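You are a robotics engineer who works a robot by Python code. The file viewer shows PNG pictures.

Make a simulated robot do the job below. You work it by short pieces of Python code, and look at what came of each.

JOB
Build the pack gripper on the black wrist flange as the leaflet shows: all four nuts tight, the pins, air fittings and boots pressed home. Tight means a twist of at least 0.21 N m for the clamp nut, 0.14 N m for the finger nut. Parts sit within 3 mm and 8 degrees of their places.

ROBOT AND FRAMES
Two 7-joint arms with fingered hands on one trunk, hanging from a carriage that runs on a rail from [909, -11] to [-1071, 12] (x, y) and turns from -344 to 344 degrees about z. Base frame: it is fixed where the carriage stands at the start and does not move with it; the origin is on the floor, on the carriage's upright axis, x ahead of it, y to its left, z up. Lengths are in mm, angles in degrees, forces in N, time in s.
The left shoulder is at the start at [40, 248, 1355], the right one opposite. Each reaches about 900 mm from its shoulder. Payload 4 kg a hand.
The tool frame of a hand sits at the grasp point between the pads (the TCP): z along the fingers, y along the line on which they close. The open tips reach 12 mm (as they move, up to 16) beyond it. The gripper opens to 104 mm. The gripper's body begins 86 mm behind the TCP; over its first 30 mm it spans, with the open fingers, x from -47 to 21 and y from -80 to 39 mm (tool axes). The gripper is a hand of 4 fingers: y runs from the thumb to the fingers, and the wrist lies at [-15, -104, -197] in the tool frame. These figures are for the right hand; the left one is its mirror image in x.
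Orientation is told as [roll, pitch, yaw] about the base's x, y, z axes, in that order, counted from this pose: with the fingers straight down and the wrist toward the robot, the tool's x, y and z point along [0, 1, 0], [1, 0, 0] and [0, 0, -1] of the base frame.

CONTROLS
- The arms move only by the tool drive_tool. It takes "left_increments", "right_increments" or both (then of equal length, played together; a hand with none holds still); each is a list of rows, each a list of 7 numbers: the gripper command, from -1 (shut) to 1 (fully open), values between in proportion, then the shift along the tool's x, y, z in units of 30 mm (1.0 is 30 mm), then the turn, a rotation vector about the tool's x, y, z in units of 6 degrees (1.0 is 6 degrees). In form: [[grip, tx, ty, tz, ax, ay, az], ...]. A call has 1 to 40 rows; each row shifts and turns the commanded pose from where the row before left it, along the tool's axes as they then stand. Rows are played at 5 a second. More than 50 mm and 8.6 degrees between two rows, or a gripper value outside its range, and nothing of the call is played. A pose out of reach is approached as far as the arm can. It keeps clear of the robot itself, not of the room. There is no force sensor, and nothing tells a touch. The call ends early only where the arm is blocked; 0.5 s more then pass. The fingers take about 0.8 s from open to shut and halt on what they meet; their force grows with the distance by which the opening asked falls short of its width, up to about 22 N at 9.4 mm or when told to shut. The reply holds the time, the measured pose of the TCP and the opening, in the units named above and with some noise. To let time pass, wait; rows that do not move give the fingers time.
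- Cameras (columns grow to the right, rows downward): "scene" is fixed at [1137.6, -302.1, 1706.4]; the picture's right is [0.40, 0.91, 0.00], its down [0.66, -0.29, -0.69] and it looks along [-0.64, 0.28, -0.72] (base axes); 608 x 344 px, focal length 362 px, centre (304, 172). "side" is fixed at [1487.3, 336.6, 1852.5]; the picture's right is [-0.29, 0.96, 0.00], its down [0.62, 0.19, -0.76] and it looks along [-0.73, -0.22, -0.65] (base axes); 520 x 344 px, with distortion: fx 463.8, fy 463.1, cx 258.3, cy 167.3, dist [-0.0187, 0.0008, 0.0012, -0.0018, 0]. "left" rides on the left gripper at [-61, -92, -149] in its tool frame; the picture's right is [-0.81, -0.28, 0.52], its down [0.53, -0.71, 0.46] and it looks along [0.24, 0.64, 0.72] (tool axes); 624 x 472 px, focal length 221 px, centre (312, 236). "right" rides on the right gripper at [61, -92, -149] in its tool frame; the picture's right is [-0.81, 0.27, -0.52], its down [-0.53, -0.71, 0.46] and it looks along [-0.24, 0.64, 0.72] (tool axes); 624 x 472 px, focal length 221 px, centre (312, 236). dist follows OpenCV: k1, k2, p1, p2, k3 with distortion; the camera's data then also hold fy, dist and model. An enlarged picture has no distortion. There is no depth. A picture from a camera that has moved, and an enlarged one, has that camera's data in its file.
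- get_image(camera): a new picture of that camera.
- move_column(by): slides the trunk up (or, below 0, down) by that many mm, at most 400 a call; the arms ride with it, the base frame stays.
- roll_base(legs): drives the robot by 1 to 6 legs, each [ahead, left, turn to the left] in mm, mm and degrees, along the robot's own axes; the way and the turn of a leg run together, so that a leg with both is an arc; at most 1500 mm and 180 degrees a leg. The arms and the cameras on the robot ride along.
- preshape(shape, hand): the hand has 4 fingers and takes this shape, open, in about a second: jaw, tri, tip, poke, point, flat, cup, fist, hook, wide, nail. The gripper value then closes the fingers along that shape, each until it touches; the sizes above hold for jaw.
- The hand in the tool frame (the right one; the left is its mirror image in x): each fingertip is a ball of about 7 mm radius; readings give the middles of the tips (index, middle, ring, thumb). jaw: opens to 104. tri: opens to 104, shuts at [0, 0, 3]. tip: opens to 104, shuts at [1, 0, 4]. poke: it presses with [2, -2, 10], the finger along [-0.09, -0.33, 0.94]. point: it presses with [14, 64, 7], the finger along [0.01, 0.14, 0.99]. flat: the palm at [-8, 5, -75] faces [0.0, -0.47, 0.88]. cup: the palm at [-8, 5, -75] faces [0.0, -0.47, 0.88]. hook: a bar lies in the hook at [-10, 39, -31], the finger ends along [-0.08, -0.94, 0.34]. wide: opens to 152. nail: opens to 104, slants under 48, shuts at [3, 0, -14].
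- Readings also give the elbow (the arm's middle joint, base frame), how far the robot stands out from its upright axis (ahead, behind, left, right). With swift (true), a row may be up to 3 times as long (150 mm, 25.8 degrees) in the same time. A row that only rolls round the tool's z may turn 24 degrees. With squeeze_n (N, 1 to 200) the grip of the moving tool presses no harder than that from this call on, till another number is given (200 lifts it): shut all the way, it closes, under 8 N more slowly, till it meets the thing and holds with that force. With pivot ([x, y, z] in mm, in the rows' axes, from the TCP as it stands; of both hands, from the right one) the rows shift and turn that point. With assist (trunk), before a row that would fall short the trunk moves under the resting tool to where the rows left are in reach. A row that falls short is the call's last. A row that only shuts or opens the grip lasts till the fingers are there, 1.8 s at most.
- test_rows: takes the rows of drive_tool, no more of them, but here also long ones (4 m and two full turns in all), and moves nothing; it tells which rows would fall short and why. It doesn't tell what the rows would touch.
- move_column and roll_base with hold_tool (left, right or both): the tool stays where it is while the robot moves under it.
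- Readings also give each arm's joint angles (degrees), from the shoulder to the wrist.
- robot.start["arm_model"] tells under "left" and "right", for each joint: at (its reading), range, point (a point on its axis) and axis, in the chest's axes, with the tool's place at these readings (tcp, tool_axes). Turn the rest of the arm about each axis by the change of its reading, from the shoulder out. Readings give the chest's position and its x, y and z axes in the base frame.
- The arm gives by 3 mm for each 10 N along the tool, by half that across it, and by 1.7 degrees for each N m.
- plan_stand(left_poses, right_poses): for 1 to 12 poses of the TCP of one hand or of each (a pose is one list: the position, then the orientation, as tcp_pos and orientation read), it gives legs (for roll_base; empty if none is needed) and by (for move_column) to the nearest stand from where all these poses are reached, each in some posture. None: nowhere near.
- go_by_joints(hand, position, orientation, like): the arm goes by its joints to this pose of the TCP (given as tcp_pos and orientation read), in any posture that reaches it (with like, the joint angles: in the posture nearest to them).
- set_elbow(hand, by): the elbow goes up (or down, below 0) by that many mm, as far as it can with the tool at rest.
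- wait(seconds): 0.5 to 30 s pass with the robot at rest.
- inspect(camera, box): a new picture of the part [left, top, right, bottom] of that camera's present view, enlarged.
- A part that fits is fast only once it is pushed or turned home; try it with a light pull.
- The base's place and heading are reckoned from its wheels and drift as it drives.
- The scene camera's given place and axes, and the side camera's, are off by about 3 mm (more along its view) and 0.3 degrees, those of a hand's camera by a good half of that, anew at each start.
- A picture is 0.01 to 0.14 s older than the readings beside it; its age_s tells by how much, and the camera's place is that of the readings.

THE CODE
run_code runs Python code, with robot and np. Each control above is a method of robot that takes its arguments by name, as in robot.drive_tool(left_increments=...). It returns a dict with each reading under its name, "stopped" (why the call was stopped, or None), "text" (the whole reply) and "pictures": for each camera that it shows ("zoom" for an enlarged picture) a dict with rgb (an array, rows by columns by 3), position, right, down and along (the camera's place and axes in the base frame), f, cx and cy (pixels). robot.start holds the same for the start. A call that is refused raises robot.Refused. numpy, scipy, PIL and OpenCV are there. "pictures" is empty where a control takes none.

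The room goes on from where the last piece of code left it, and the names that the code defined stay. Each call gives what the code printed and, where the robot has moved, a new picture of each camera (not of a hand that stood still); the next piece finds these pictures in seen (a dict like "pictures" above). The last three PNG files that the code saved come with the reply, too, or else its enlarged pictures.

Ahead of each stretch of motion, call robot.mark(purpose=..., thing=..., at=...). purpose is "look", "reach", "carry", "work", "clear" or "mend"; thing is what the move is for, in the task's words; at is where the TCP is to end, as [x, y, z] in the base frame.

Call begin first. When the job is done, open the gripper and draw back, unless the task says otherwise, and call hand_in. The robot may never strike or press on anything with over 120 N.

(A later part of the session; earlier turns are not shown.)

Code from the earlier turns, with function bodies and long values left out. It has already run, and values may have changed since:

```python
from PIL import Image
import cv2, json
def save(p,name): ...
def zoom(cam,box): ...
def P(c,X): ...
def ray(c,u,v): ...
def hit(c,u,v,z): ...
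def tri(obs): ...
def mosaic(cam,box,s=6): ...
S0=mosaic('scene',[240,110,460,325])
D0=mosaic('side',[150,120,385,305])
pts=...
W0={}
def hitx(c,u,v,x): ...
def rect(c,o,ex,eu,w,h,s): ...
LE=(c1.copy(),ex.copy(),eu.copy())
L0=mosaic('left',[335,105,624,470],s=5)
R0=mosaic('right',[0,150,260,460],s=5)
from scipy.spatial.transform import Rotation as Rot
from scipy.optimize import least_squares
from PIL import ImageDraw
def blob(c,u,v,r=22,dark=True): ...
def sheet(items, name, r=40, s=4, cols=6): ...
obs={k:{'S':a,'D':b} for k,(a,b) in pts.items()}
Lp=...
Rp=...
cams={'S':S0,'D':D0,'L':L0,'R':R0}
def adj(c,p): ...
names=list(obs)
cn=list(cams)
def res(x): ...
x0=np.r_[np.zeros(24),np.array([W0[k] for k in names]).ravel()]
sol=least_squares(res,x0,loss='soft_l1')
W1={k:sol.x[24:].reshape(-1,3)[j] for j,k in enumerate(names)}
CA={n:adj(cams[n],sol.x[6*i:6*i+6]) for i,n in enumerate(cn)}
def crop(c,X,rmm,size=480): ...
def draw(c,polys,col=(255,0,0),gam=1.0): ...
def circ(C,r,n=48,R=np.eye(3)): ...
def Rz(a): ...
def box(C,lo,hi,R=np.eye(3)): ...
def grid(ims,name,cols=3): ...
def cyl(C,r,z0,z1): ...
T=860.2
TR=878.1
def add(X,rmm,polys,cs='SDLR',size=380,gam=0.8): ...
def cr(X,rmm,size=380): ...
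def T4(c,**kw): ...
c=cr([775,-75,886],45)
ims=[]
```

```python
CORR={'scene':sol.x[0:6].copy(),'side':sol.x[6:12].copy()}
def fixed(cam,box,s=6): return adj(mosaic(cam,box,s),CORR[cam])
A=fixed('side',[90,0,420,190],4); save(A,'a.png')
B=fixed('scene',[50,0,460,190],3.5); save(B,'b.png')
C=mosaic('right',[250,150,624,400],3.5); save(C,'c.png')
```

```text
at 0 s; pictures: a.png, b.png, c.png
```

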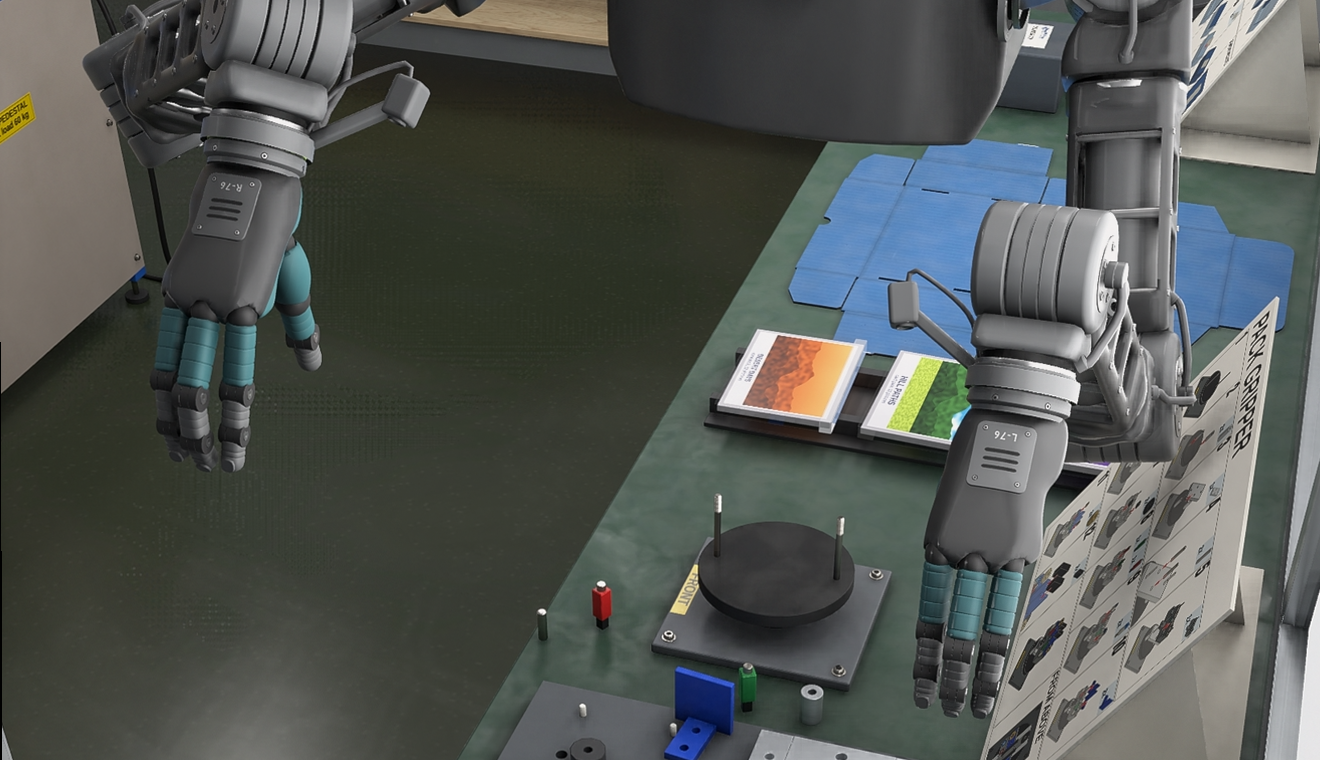

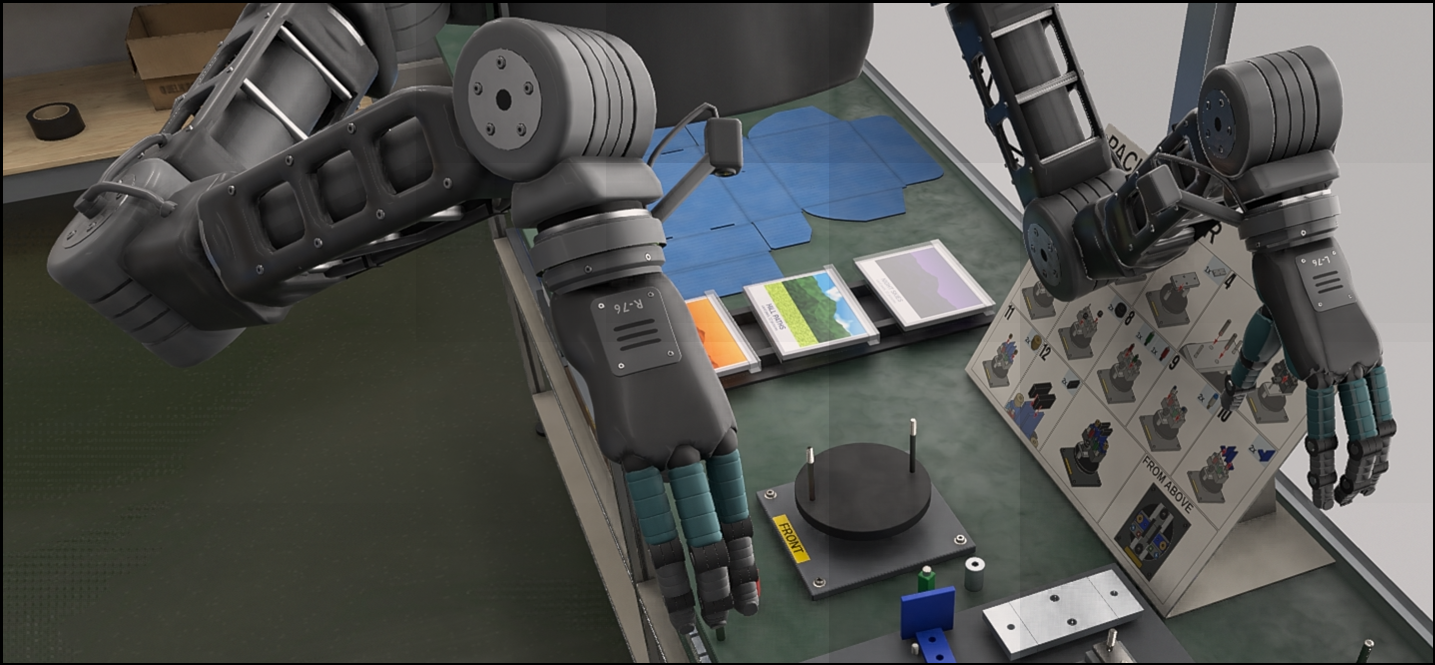

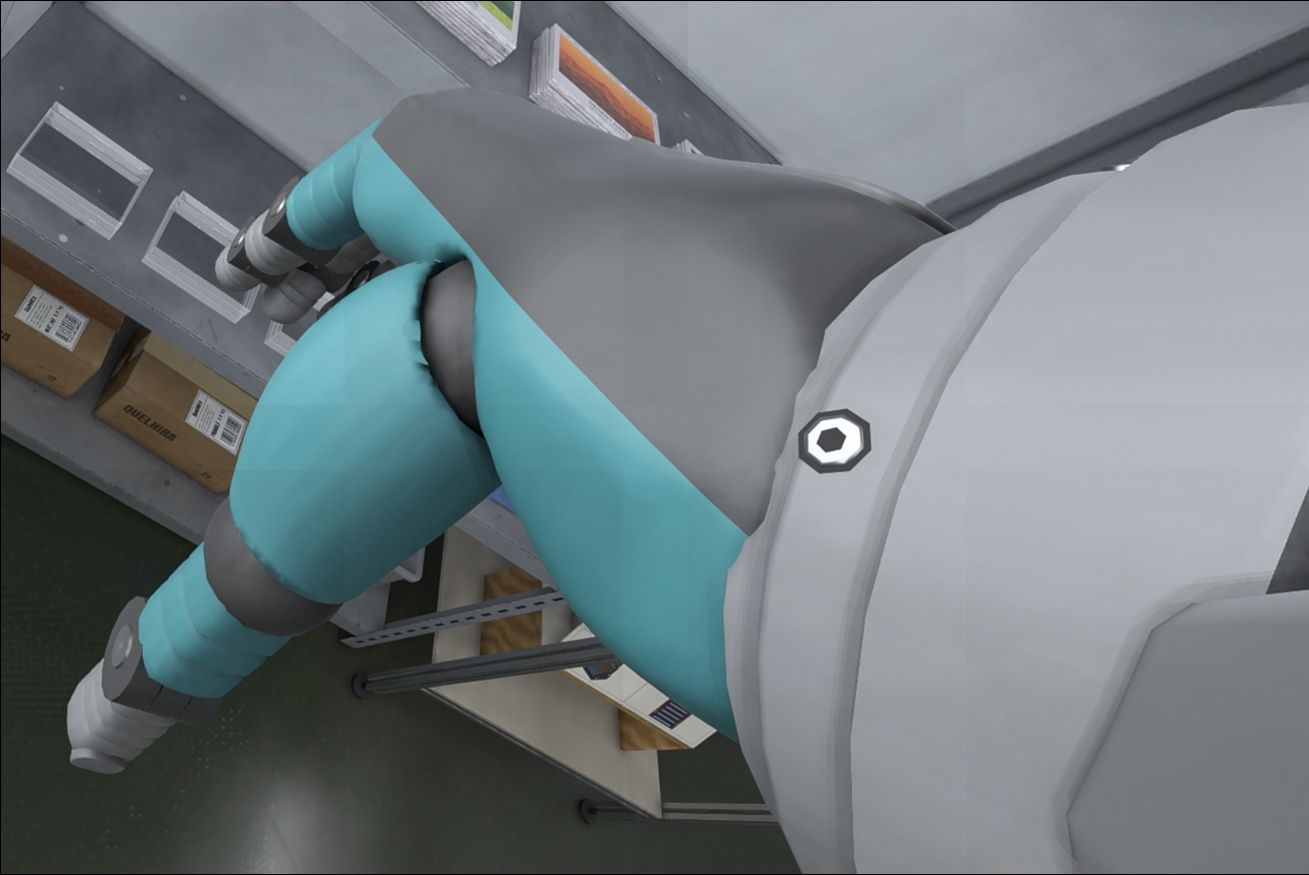

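```python
AM=robot.start['arm_model']
R00=np.array([[0,1,0],[1,0,0],[0,0,-1.]]).T
def RM(o): return Rot.from_euler('xyz',o,degrees=True).as_matrix()@R00
def ORI(R): return Rot.from_matrix(R@R00.T).as_euler('xyz',degrees=True)
def rod(a,t):
    K=np.array([[0,-a[2],a[1]],[a[2],0,-a[0]],[-a[1],a[0],0]]); return np.eye(3)+np.sin(t)*K+(1-np.cos(t))*K@K
MD={h:dict(at=np.array(AM[h]['at']),pt=np.array(AM[h]['point']),ax=np.array([np.array(a)/np.linalg.norm(a) for a in AM[h]['axis']]),tcp=np.array(AM[h]['tcp']),R=np.array(AM[h]['tool_axes']).T,rng=np.array(AM[h]['range'])) for h in AM}
def FK(h,q):
    m=MD[h];R=np.eye(3);t=np.zeros(3);pts=[];axs=[]
    for i in range(7):
        pts.append(R@m['pt'][i]+t);axs.append(R@m['ax'][i])
        Ri=rod(m['ax'][i],np.radians(q[i]-m['at'][i])); t=t+R@(m['pt'][i]-Ri@m['pt'][i]); R=R@Ri
    return R@m['tcp']+t,R@m['R'],np.array(pts),np.array(axs)
def IK(h,p,R,q0,it=60,w=0.0):
    m=MD[h];q=np.array(q0,float);lo=m['rng'][:,0]+3;hi=m['rng'][:,1]-3
    for k in range(it):
        pp,RR,pts,axs=FK(h,q)
        e=np.r_[(p-pp)/200,Rot.from_matrix(R@RR.T).as_rotvec()]
        if np.linalg.norm(e)<1e-4: break
        J=np.vstack([np.cross(axs,pp-pts).T/200,axs.T])
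        Wd=np.ones(7)
        for _ in range(3):
            Jw=J*Wd; dq=np.degrees(Wd*(Jw.T@np.linalg.solve(Jw@Jw.T+1e-3*np.eye(6),e)))
            bad=((q+dq>hi)&(q>=hi-1e-6))|((q+dq<lo)&(q<=lo+1e-6))
            if not bad.any(): break
            Wd[bad]=0
        s=min(1,15/np.abs(dq).max()) if np.abs(dq).max()>0 else 1
        q=np.clip(q+s*dq,lo,hi)
    return q,np.linalg.norm(e)
for h in MD:
    p=MD[h]['pt']; print(np.linalg.norm(p[3]-p[1]),np.linalg.norm(p[5]-p[3]))
def tochest(p,R,bx,hd,cz):
    Rb=Rz(hd); return Rb.T@(np.asarray(p,float)-[bx,0,cz]),Rb.T@R
qR=MD['right']['at']
def yawrange(p,bx,hd,cz,q0=qR,y0=30):
    out=[]
    pc,Rc=tochest(p,RM([0,0,y0]),bx,hd,cz); q,e=IK('right',pc,Rc,q0,200)
    if e>1e-2: return None
    qs=q.copy()
    for sg in(-1,1):
        q=qs.copy();y=y0
        while abs(y)<270:
            pc,Rc=tochest(p,RM([0,0,y+sg*10]),bx,hd,cz); q2,e=IK('right',pc,Rc,q)
            if e>1e-2: break
            q=q2;y+=sg*10
        out.append(y)
    return out,np.round(qs)
for bx in (-250,-150,-50,0,100,200):
    for cz in (1355,1500):
        print(bx,cz,yawrange([273,0,975],bx,0,cz),yawrange([273,104,975],bx,0,cz))
for bx in (0,100,200,300):
    for cz in (1250,1355):
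        print('far',bx,cz,yawrange([824,-18,890],bx,0,cz,y0=0),yawrange([705,-38,895],bx,0,cz,y0=0))
print(robot.plan_stand(right_poses=[[273,0,975,0,0,0],[273,104,975,0,0,90],[273,0,975,0,0,90],[824,-18,890,0,0,0],[853,20,880,0,0,0]]))
```

```text
325.97371059642217 352.8601139261846
325.8734263483293 352.90192688621016
-250 1355 ([-270, 60], array([  48.,   28.,  -70.,  101., -149.,   65., -141.])) ([-70, 60], array([  52.,   12.,  -75.,   89., -152.,   67., -135.]))
-250 1500 ([-90, 60], array([  39.,   22.,  -75.,   83., -158.,   47., -140.])) ([-40, 60], array([  44.,    6.,  -80.,   69., -161.,   49., -134.]))
-150 1355 ([-270, 70], array([  42.,   33.,  -73.,  119., -158.,   72., -130.])) ([-270, 90], array([  48.,   16.,  -80.,  107., -160.,   76., -124.]))
-150 1500 None ([-70, 80], array([  63.,    9., -114.,   88., -161.,   53.,  -95.]))
-50 1355 ([-270, 90], array([  69.,   34., -109.,  133., -161.,   74.,  -97.])) ([-270, 120], array([  58.,   16.,  -98.,  119., -161.,   82., -103.]))
-50 1500 None ([-270, 30], array([  78.,   -5., -137.,  101., -160.,   59.,  -62.]))
0 1355 ([-270, 30], array([  86.,   22., -127.,  138., -161.,   75.,  -74.])) ([-270, 140], array([  64.,   12., -107.,  124., -160.,   86.,  -91.]))
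0 1500 None ([-270, 30], array([  78.,  -11., -140.,  105., -161.,   65.,  -55.]))
100 1355 None ([-10, 140], array([  66.,   -1., -117.,  130., -160.,   97.,  -74.]))
100 1500 None ([-270, 30], array([  72.,  -19., -143.,  110., -160.,   78.,  -47.]))
200 1355 None ([30, 140], array([  59.,  -15., -125.,  130., -161.,  111.,  -63.]))
200 1500 None None
far 0 1250 None ([-50, 30], array([  61.,   10.,  -66.,   61., -151.,   65., -130.]))
far 0 1355 None ([-30, 30], array([  56.,    4.,  -68.,   44., -155.,   51., -130.]))
far 100 1250 ([-40, 30], array([  63.,    4.,  -66.,   50., -150.,   61., -132.])) ([-100, 50], array([  54.,   22.,  -68.,   89., -155.,   77., -118.]))
far 100 1355 ([-10, 20], array([  60.,   -7.,  -67.,   24., -152.,   43., -135.])) ([-80, 40], array([  49.,   19.,  -74.,   78., -161.,   64., -114.]))
far 200 1250 ([-90, 40], array([  56.,   17.,  -69.,   82., -156.,   75., -119.])) ([-270, 60], array([  48.,   29.,  -71.,  110., -160.,   86., -109.]))
far 200 1355 ([-70, 40], array([  50.,   14.,  -74.,   70., -161.,   62., -116.])) ([-270, 60], array([  56.,   28.,  -93.,   99., -161.,   71.,  -94.]))
far 300 1250 ([-270, 60], array([  50.,   25.,  -72.,  104., -160.,   85., -110.])) ([-270, 70], array([  53.,   34.,  -85.,  126., -161.,   93.,  -93.]))
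far 300 1355 ([-120, 60], array([  55.,   24.,  -90.,   93., -161.,   70.,  -97.])) ([-270, 20], array([  71.,   27., -116.,  114., -160.,   77.,  -70.]))
{'stopped': None, 'text': 'legs: [[449.9, -5.2, 0.0]]\nby: 0.0', 'legs': [[449.9, -5.2, 0.0]], 'by': 0.0, 'pictures': {}}
at 0 s; pictures: scene, side
```

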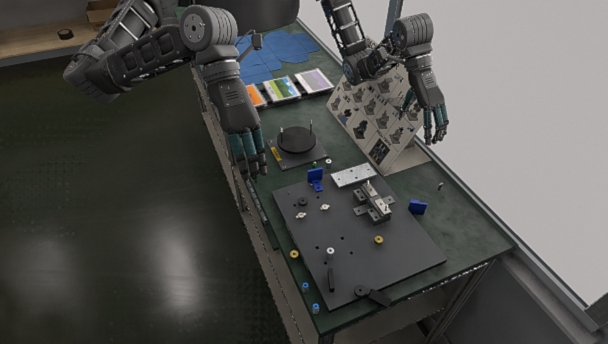

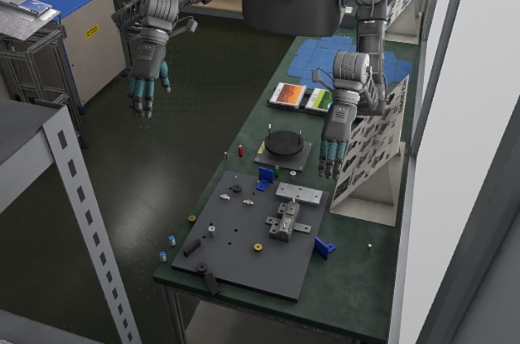

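```python
qA=np.array([60,35,-50,100,45,-90,40.])
def yawrange2(p,bx,hd,cz,y0=30,h='right',q0=None,show=False):
    out=[];qq=[]
    pc,Rc=tochest(p,RM([0,0,y0]),bx,hd,cz); q,e=IK(h,pc,Rc,qA if q0 is None else q0,200)
    if e>1e-2: return None
    qs=q.copy()
    for sg in(-1,1):
        q=qs.copy();y=y0
        while abs(y)<200:
            pc,Rc=tochest(p,RM([0,0,y+sg*10]),bx,hd,cz); q2,e=IK(h,pc,Rc,q)
            if e>1e-2: break
            q=q2;y+=sg*10
            if show and y%30==0: print(y,np.round(q),np.round(FK(h,q)[2][3]))
        out.append(y);qq.append(np.round(q))
    return out,np.round(qs)
for bx in (-200,-100,0,100,200):
    for cz in (1355,1450,1550):
        print(bx,cz,yawrange2([273,0,975],bx,0,cz),yawrange2([273,104,975],bx,0,cz))
for bx in (0,100,150,200,300):
    for cz in (1250,1355):
        print('far',bx,cz,yawrange2([824,-18,890],bx,0,cz,y0=0),yawrange2([705,-38,895],bx,0,cz,y0=0))
yawrange2([273,0,975],0,0,1400,show=True)
# trunk underside and wall
A=fixed('side',[200,0,520,344],3)
print('trunk bottom front',[ (x,hitx(A,(315-200)*3,36*3,x)) for x in (80,100,120)])
save(A,'a.png')
```

```text
-200 1355 ([-60, 200], array([ 41.,  30., -67., 111.,  25., -70.,  41.])) ([-40, 180], array([ 46.,  13., -73.,  99.,  22., -73.,  47.]))
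-200 1450 ([-80, 200], array([ 35.,  27., -70., 100.,  18., -58.,  41.])) ([-70, 150], array([ 39.,  12., -76.,  88.,  15., -61.,  47.]))
-200 1550 ([-100, 140], array([ 30.,  22., -72.,  83.,  12., -45.,  42.])) ([-40, 120], array([ 34.,   6., -77.,  70.,   8., -47.,  48.]))
-100 1355 ([-60, 200], array([ 35.,  34., -72., 127.,  16., -77.,  51.])) ([-40, 200], array([ 41.,  16., -79., 114.,  14., -82.,  56.]))
-100 1450 ([-80, 200], array([ 27.,  33., -75., 115.,   7., -65.,  51.])) ([-60, 200], array([ 33.,  16., -82., 103.,   5., -70.,  56.]))
-100 1550 ([-110, 200], array([ 22.,  28., -76.,  98.,  -1., -51.,  53.])) ([-70, 170], array([ 27.,  12., -82.,  86.,  -2., -56.,  58.]))
0 1355 ([-60, 200], array([ 29.,  36., -81., 138.,   3., -85.,  58.])) ([-40, 200], array([ 36.,  15., -88., 124.,   4., -92.,  65.]))
0 1450 ([-80, 200], array([ 20.,  36., -82., 126.,  -6., -71.,  59.])) ([-60, 200], array([ 28.,  17., -89., 113.,  -5., -78.,  64.]))
0 1550 ([-100, 200], array([ 14.,  32., -82., 108., -14., -57.,  62.])) ([-90, 200], array([ 21.,  15., -89.,  96., -13., -63.,  66.]))
100 1355 None ([-50, 200], array([  32.,   11., -100.,  130.,   -6., -102.,   72.]))
100 1450 ([-90, 200], array([ 14.,  37., -93., 131., -22., -77.,  66.])) ([-60, 200], array([ 22.,  16., -99., 118., -16., -86.,  71.]))
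100 1550 ([-110, 200], array([  7.,  34., -89., 114., -28., -63.,  70.])) ([-80, 200], array([ 14.,  16., -97., 101., -23., -71.,  73.]))
200 1355 None ([-60, 200], array([  24.,    5., -112.,  130.,  -18., -111.,   77.]))
200 1450 ([-110, 200], array([  10.,   34., -108.,  131.,  -36.,  -86.,   74.])) ([-70, 200], array([  17.,   12., -111.,  118.,  -25.,  -94.,   78.]))
200 1550 ([-130, 200], array([  0.,  34., -98., 114., -41., -69.,  78.])) ([-90, 200], array([   8.,   14., -105.,  101.,  -33.,  -77.,   80.]))
far 0 1250 None ([-50, 70], array([ 59.,   9., -61.,  61.,  26., -66.,  48.]))
far 0 1355 None ([-30, 50], array([ 54.,   3., -63.,  44.,  21., -52.,  48.]))
far 100 1250 ([-40, 60], array([ 61.,   3., -61.,  50.,  26., -62.,  46.])) ([-100, 130], array([ 50.,  20., -63.,  89.,  21., -78.,  58.]))
far 100 1355 ([-10, 30], array([ 59.,  -7., -63.,  24.,  24., -44.,  44.])) ([-80, 110], array([ 44.,  17., -66.,  78.,  14., -66.,  60.]))
far 150 1250 ([-60, 90], array([ 56.,  10., -63.,  68.,  23., -70.,  52.])) ([-130, 200], array([ 47.,  24., -64., 100.,  19., -83.,  63.]))
far 150 1355 ([-40, 70], array([ 51.,   5., -65.,  54.,  18., -56.,  54.])) ([-110, 140], array([ 40.,  22., -67.,  89.,  11., -71.,  65.]))
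far 200 1250 ([-90, 110], array([ 52.,  16., -64.,  82.,  21., -76.,  58.])) ([-100, 200], array([ 44.,  27., -66., 110.,  17., -87.,  67.]))
far 200 1355 ([-70, 90], array([ 46.,  12., -66.,  70.,  15., -63.,  59.])) ([-90, 200], array([ 36.,  25., -69.,  99.,   8., -75.,  69.]))
far 300 1250 ([-100, 200], array([ 46.,  23., -67., 104.,  17., -86.,  66.])) ([-70, 200], array([ 38.,  31., -71., 126.,  11., -96.,  75.]))
far 300 1355 ([-90, 160], array([ 38.,  21., -70.,  93.,   8., -74.,  68.])) ([-80, 200], array([ 29.,  31., -74., 114.,   0., -83.,  76.]))
0 [ 16.  25. -79. 128. -16. -99.  77.] [ 130. -360. -293.]
-30 [  -1.    9.  -66.  120.  -37. -111.   83.] [  44. -274. -325.]
-60 [ -17.  -11.  -52.  111.  -60. -112.   90.] [ -34. -162. -305.]
60 [ 36.  43. -86. 132.  20. -58.  32.] [ 194. -448. -206.]
90 [ 52.  43. -95. 125.  53. -45.  -5.] [ 243. -448. -159.]
120 [  63.   37. -101.  116.   85.  -48.  -48.] [ 285. -418. -132.]
150 [  66.   28. -101.  107.  100.  -64.  -79.] [ 312. -373. -130.]
180 [  68.   18. -103.   99.  103.  -80. -101.] [ 332. -320. -125.]
trunk bottom front [(80, array([  80.  ,   92.99, 1209.58])), (100, array([ 100.  ,   96.46, 1218.7 ])), (120, array([ 120.  ,   99.93, 1227.82]))]
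at 0 s; pictures: a.png
```

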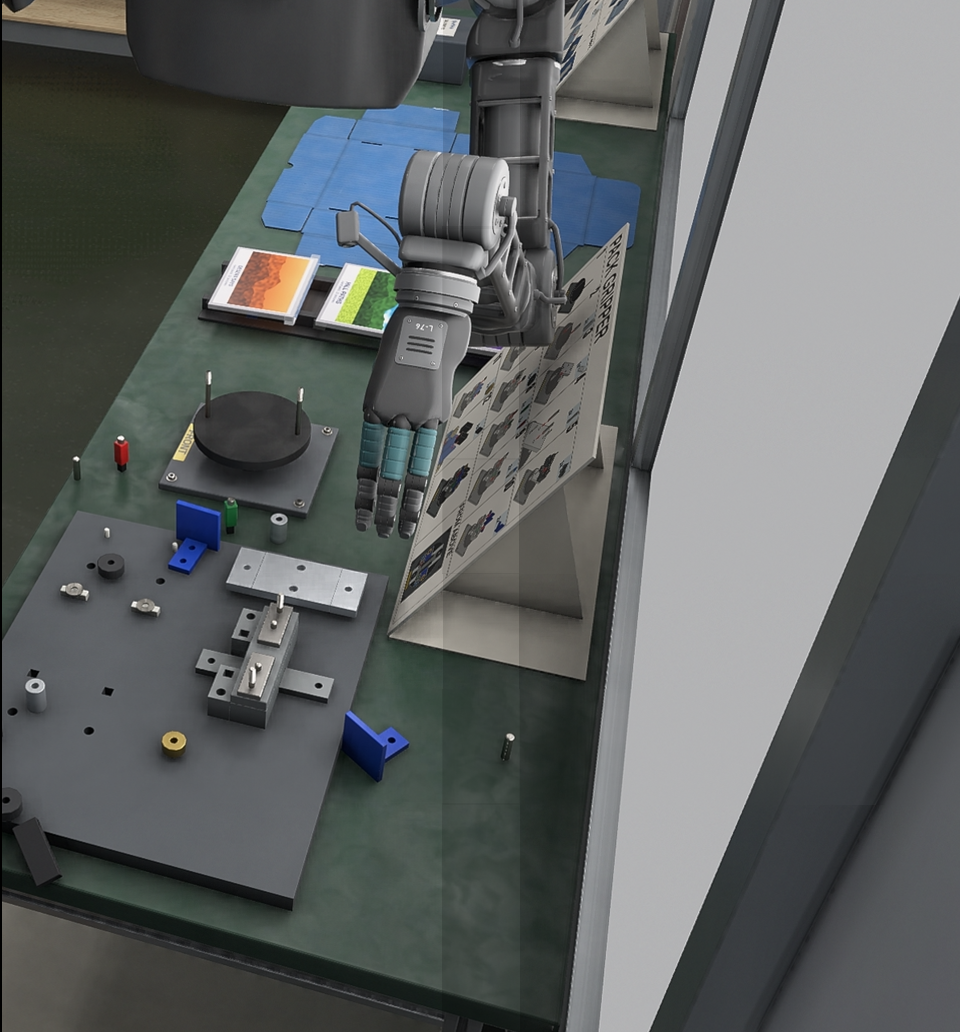

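```python
qL=np.array([68,7,-5,100,9,-65,8.])
p,R,pts_,_=FK('left',qL); ch=np.array([0,0,1355.4]); print(p+ch,ORI(R),pts_[3]+ch,pts_[5]+ch)
for s in np.linspace(0,1,5):
    a=FK('left',MD['left']['at']*(1-s)+qL*s); print(np.round(a[0]+ch),np.round(a[2][3]+ch))
robot.mark(purpose='clear',thing='left arm, away from the leaflet and the parts',at=(p+ch).tolist())
r=robot.go_by_joints(hand='left',position=(p+ch).tolist(),orientation=ORI(R).tolist(),like=qL.tolist())
print(r['text'])
m1=mosaic('scene',[320,30,450,180])
Image.fromarray(rect(m1,LE[0]-LE[1]*10,LE[1],LE[2],450,330,3.6)).save('a.png')
```

```text
[ 677.01  213.74 1609.57] [ -5.94 -64.85  -0.49] [ 350.43  285.2  1263.05] [ 456.72  250.97 1597.78]
[ 598.  241. 1136.] [ 234.  301. 1099.]
[ 654.  233. 1239.] [ 272.  297. 1132.]
[ 688.  226. 1357.] [ 305.  293. 1171.]
[ 696.  220. 1482.] [ 332.  289. 1215.]
[ 677.  214. 1610.] [ 350.  285. 1263.]
clock: 2.4
left_tcp_pos: [693.4, 176.4, 1496.0]
left_orientation: [3.3, -51.4, -5.2]
left_grip_width: 104.2
left_shape: jaw
left_fingertips: [[-5.8, 58.0, 3.1], [11.2, 58.8, 4.1], [28.4, 60.3, -0.1], [-0.4, -58.4, 2.1]]
left_joint angles: [78.1, 36.4, -45.0, 101.9, 19.8, -66.8, 43.9]
left_elbow: [315.3, 424.3, 1317.6]
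right_tcp_pos: [626.5, -190.0, 1237.6]
right_orientation: [0.1, 0.0, 0.1]
right_grip_width: 103.7
right_shape: jaw
right_fingertips: [[6.5, 58.3, 3.2], [-10.2, 58.6, 4.1], [-27.5, 59.1, 0.0], [0.6, -58.5, 2.1]]
right_joint angles: [69.8, 38.4, -51.0, 97.8, -131.4, 91.5, -136.6]
right_elbow: [301.9, -433.9, 1278.3]
trunk travel left (down, up): [-477.0, 286.0]
robot x, y, heading: [-1.7, 1.4, 0.2]
stands out: [743.0, 94.0, 506.0, 514.0]
chest position: [0.9, 1.4, 1355.3]
chest axes: [[1.0, 0.0003, 0.0001], [-0.0003, 1.0, 0.0], [-0.0001, 0.0, 1.0]]
stopped (left hand): the arm was blocked; the commanded pose is now the measured one
at 2 s; pictures: scene, left, side, a.png
```

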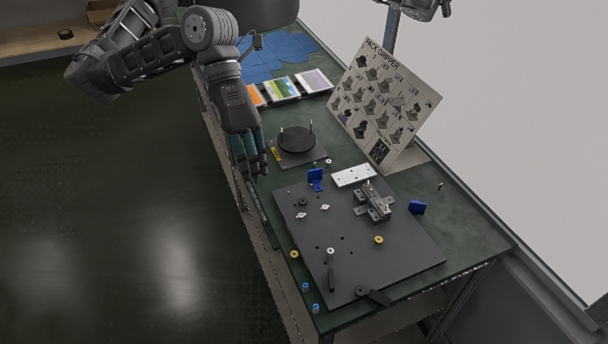

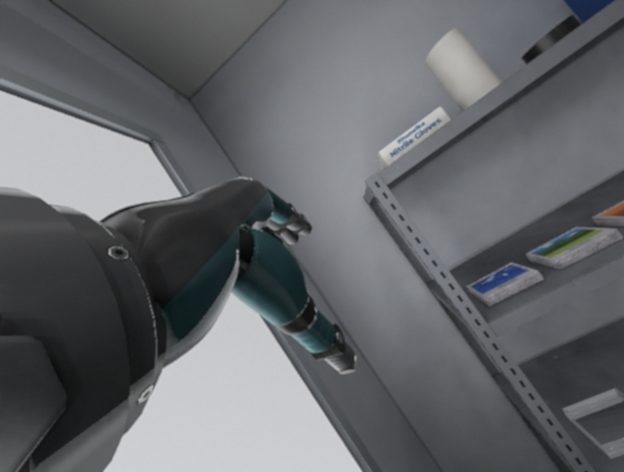

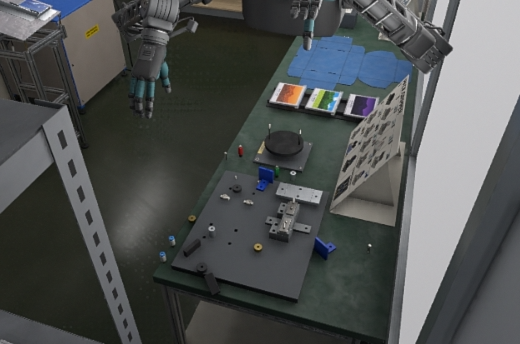

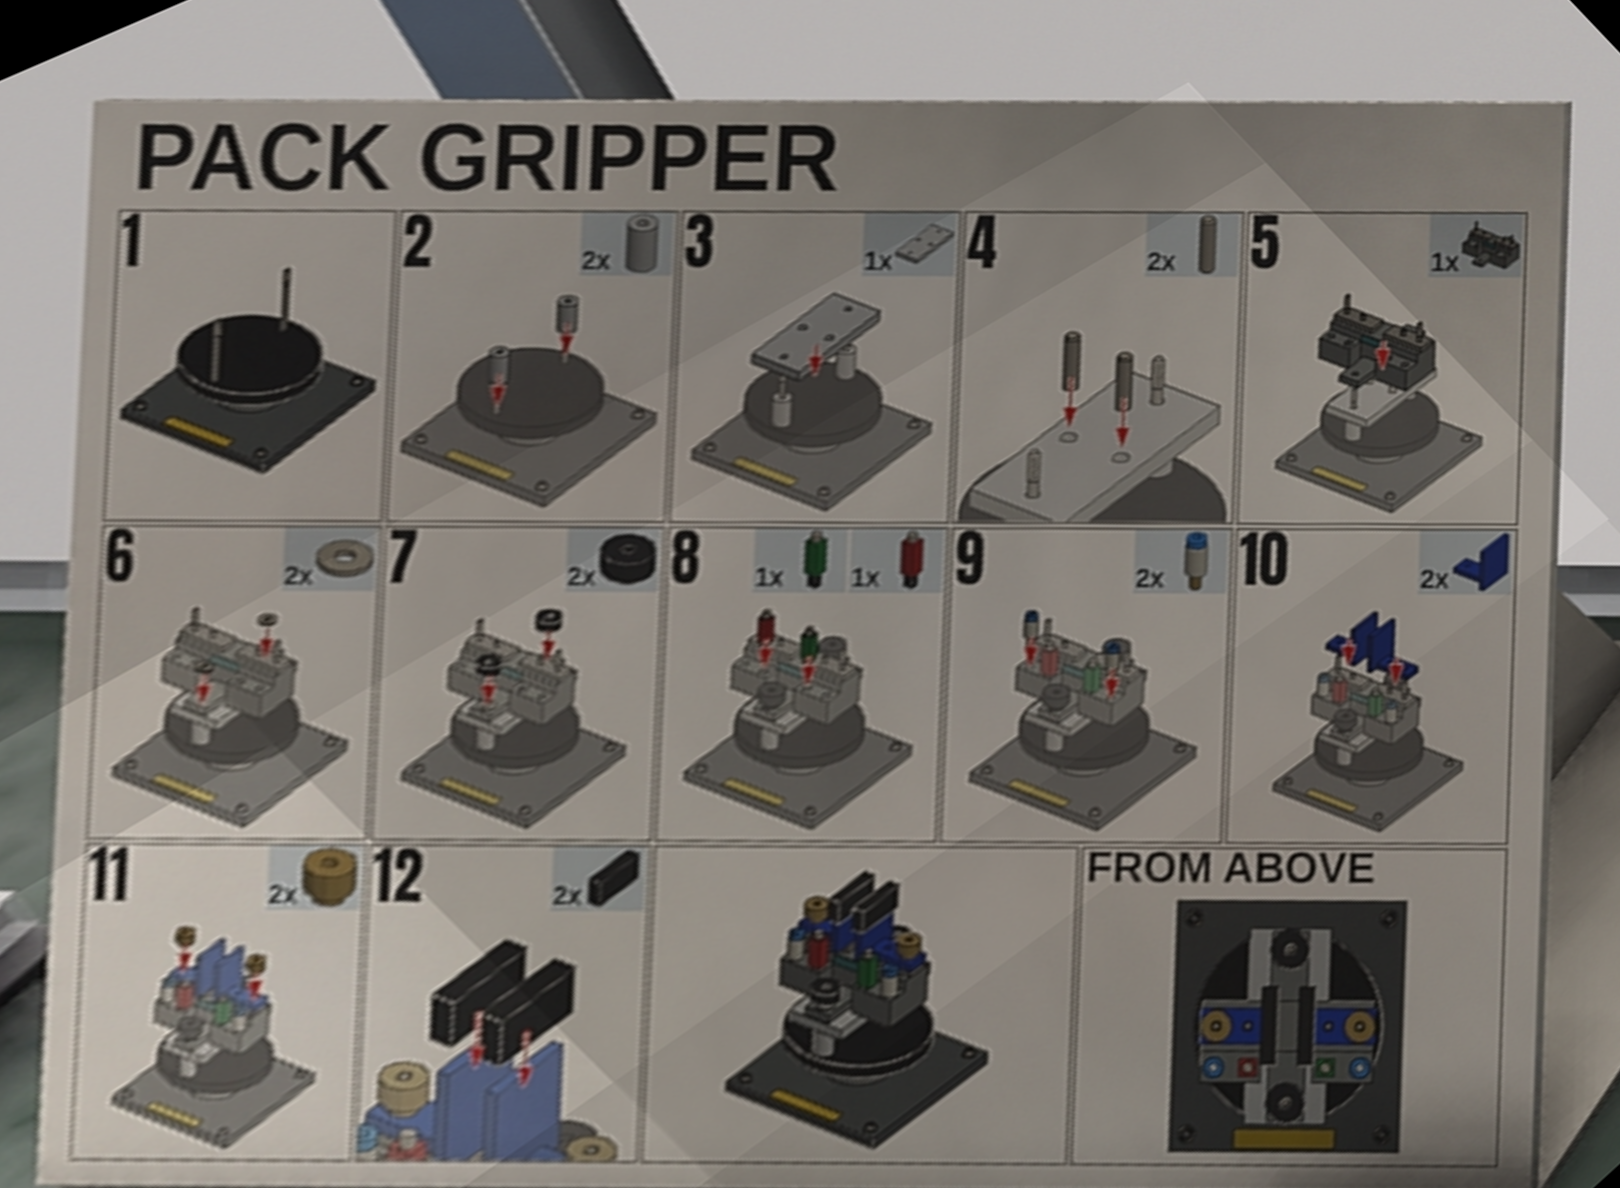

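```python
q=np.array(r['left_joint angles']); a=FK('left',q); S_=a[2][1];E_=a[2][3];Wr=a[2][5]
u=(Wr-S_)/np.linalg.norm(Wr-S_)
for t in range(-60,61,15): print(t,np.round(S_+rod(u,np.radians(t))@(E_-S_)+ch))
robot.mark(purpose='mend',thing='left elbow, away from the window',at=r['left_tcp_pos'])
r=robot.set_elbow(hand='left',by=-90)
print(r['text'])
```

```text
-60 [ 332.  205. 1217.]
-45 [ 337.  268. 1222.]
-30 [ 335.  328. 1242.]
-15 [ 327.  381. 1275.]
0 [ 313.  423. 1320.]
15 [ 294.  452. 1373.]
30 [ 271.  466. 1431.]
45 [ 246.  463. 1489.]
60 [ 220.  444. 1544.]
clock: 3.9
left_tcp_pos: [694.3, 175.3, 1495.1]
left_orientation: [3.3, -51.3, -5.3]
left_grip_width: 104.2
left_shape: jaw
left_fingertips: [[-5.8, 58.0, 3.1], [11.2, 58.8, 4.1], [28.4, 60.3, -0.1], [-0.4, -58.4, 2.1]]
left_joint angles: [62.3, 12.6, -17.4, 101.8, 5.9, -72.5, 17.2]
left_elbow: [336.0, 311.7, 1231.9]
right_tcp_pos: [626.2, -189.9, 1237.5]
right_orientation: [0.1, 0.0, 0.1]
right_grip_width: 103.7
right_shape: jaw
right_fingertips: [[6.5, 58.3, 3.2], [-10.2, 58.6, 4.1], [-27.5, 59.1, 0.0], [0.6, -58.5, 2.1]]
right_joint angles: [69.8, 38.4, -51.0, 97.8, -131.4, 91.4, -136.6]
right_elbow: [299.9, -430.4, 1281.0]
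trunk travel left (down, up): [-477.0, 286.0]
robot x, y, heading: [-1.7, 1.4, 0.2]
stands out: [744.0, 94.0, 377.0, 514.0]
chest position: [0.8, 1.5, 1355.5]
chest axes: [[1.0, 0.0001, 0.0], [-0.0001, 1.0, 0.0002], [0.0, -0.0002, 1.0]]
at 4 s; pictures: scene, side
```

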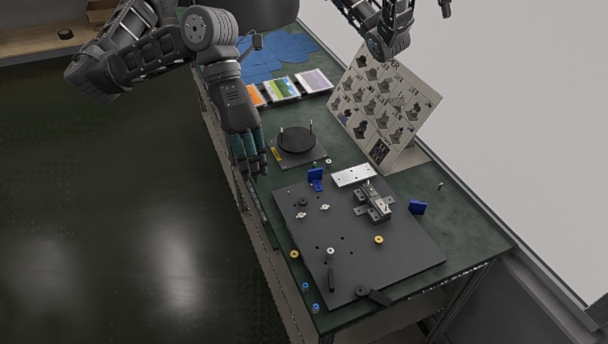

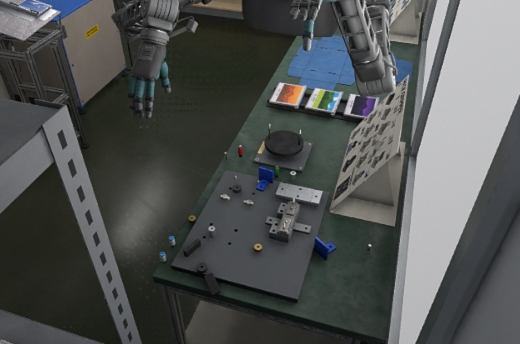

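```python
p=[430,60,1110];o=[0,0,40]
q,e=IK('right',np.array(p)-ch,RM(o),qA,200);print(q,e)
robot.mark(purpose='reach',thing='first spacer',at=p)
r=robot.go_by_joints(hand='right',position=p,orientation=o,like=q.tolist())
print(r['text'])
r=robot.preshape(shape='tri',hand='right')
print(r['text'])
```

```text
[ 53.18  21.55 -64.29 119.06  38.32 -85.59  39.59] 7.816295505030106e-06
clock: 8.7
left_tcp_pos: [694.4, 174.9, 1495.5]
left_orientation: [3.3, -51.3, -5.2]
left_grip_width: 104.2
left_shape: jaw
left_fingertips: [[-5.8, 58.0, 3.1], [11.2, 58.8, 4.1], [28.4, 60.3, -0.1], [-0.4, -58.4, 2.1]]
left_joint angles: [62.6, 12.6, -17.5, 101.7, 5.9, -72.6, 17.3]
left_elbow: [335.4, 307.7, 1234.7]
right_tcp_pos: [430.5, 59.5, 1110.3]
right_orientation: [0.0, 0.0, 40.1]
right_grip_width: 104.0
right_shape: jaw
right_fingertips: [[6.5, 58.3, 3.2], [-10.2, 58.6, 4.1], [-27.5, 59.1, 0.0], [0.6, -58.5, 2.1]]
right_joint angles: [52.4, 21.0, -63.4, 119.2, 37.7, -86.3, 38.9]
right_elbow: [295.0, -340.4, 1176.6]
trunk travel left (down, up): [-477.0, 286.0]
robot x, y, heading: [-1.7, 1.4, 0.2]
stands out: [744.0, 94.0, 377.0, 410.0]
chest position: [0.9, 0.1, 1355.1]
chest axes: [[1.0, 0.0, 0.0], [0.0, 1.0, 0.0001], [0.0, -0.0001, 1.0]]
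clock: 9.6
left_tcp_pos: [694.3, 174.8, 1495.5]
left_orientation: [3.3, -51.4, -5.2]
left_grip_width: 104.2
left_shape: jaw
left_fingertips: [[-5.8, 58.0, 3.1], [11.2, 58.8, 4.1], [28.4, 60.3, -0.1], [-0.4, -58.4, 2.1]]
left_joint angles: [62.6, 12.6, -17.5, 101.7, 5.9, -72.6, 17.3]
left_elbow: [335.4, 307.7, 1234.7]
right_tcp_pos: [430.3, 59.5, 1110.2]
right_orientation: [0.2, 0.1, 40.1]
right_grip_width: 101.9
right_shape: tri
right_fingertips: [[8.7, 57.1, 3.4], [-8.7, 59.5, 3.7], [-25.2, -7.3, -49.5], [0.6, -58.5, 2.1]]
right_joint angles: [52.3, 21.0, -63.3, 119.1, 38.0, -86.3, 38.9]
right_elbow: [295.0, -340.4, 1176.6]
trunk travel left (down, up): [-477.0, 286.0]
robot x, y, heading: [-1.7, 1.4, 0.2]
stands out: [744.0, 94.0, 377.0, 410.0]
chest position: [0.9, 0.0, 1355.1]
chest axes: [[1.0, 0.0, 0.0], [0.0, 1.0, 0.0], [0.0, 0.0, 1.0]]
at 10 s; pictures: scene, right, side
```

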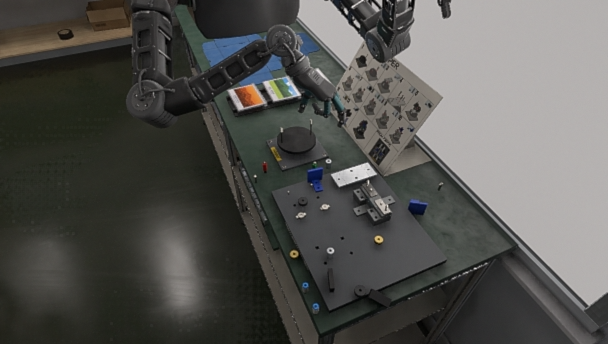

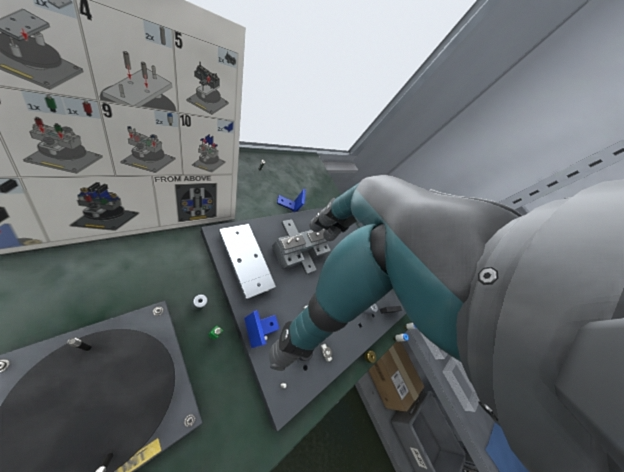

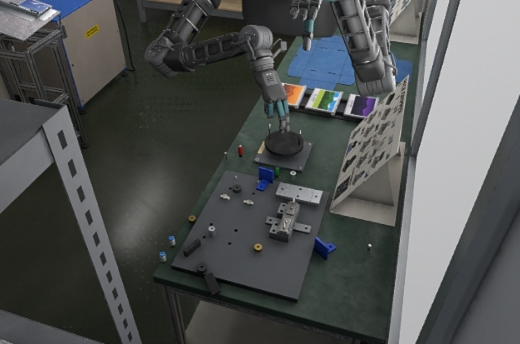

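```python
R1=mosaic('right',[0,215,300,472],s=5); R1['tcp']=(np.array(r['right_tcp_pos']),RM(r['right_orientation'])); save(R1,'a.png')
S1=fixed('scene',[240,110,455,325]); D1=fixed('side',[150,120,385,305])
c=crop(S1,[300,-30,890],130,800); d=crop(D1,[300,-30,890],130,800)
grid([c['rgb'],d['rgb']],'b.png',2)
A=fixed('scene',[290,60,391,130]); B=fixed('side',[235,65,321,140]); grid([draw(A,[],gam=0.7),draw(B,[],gam=0.7)],'c.png',2)
```

```text
at 10 s; pictures: a.png, b.png, c.png
```

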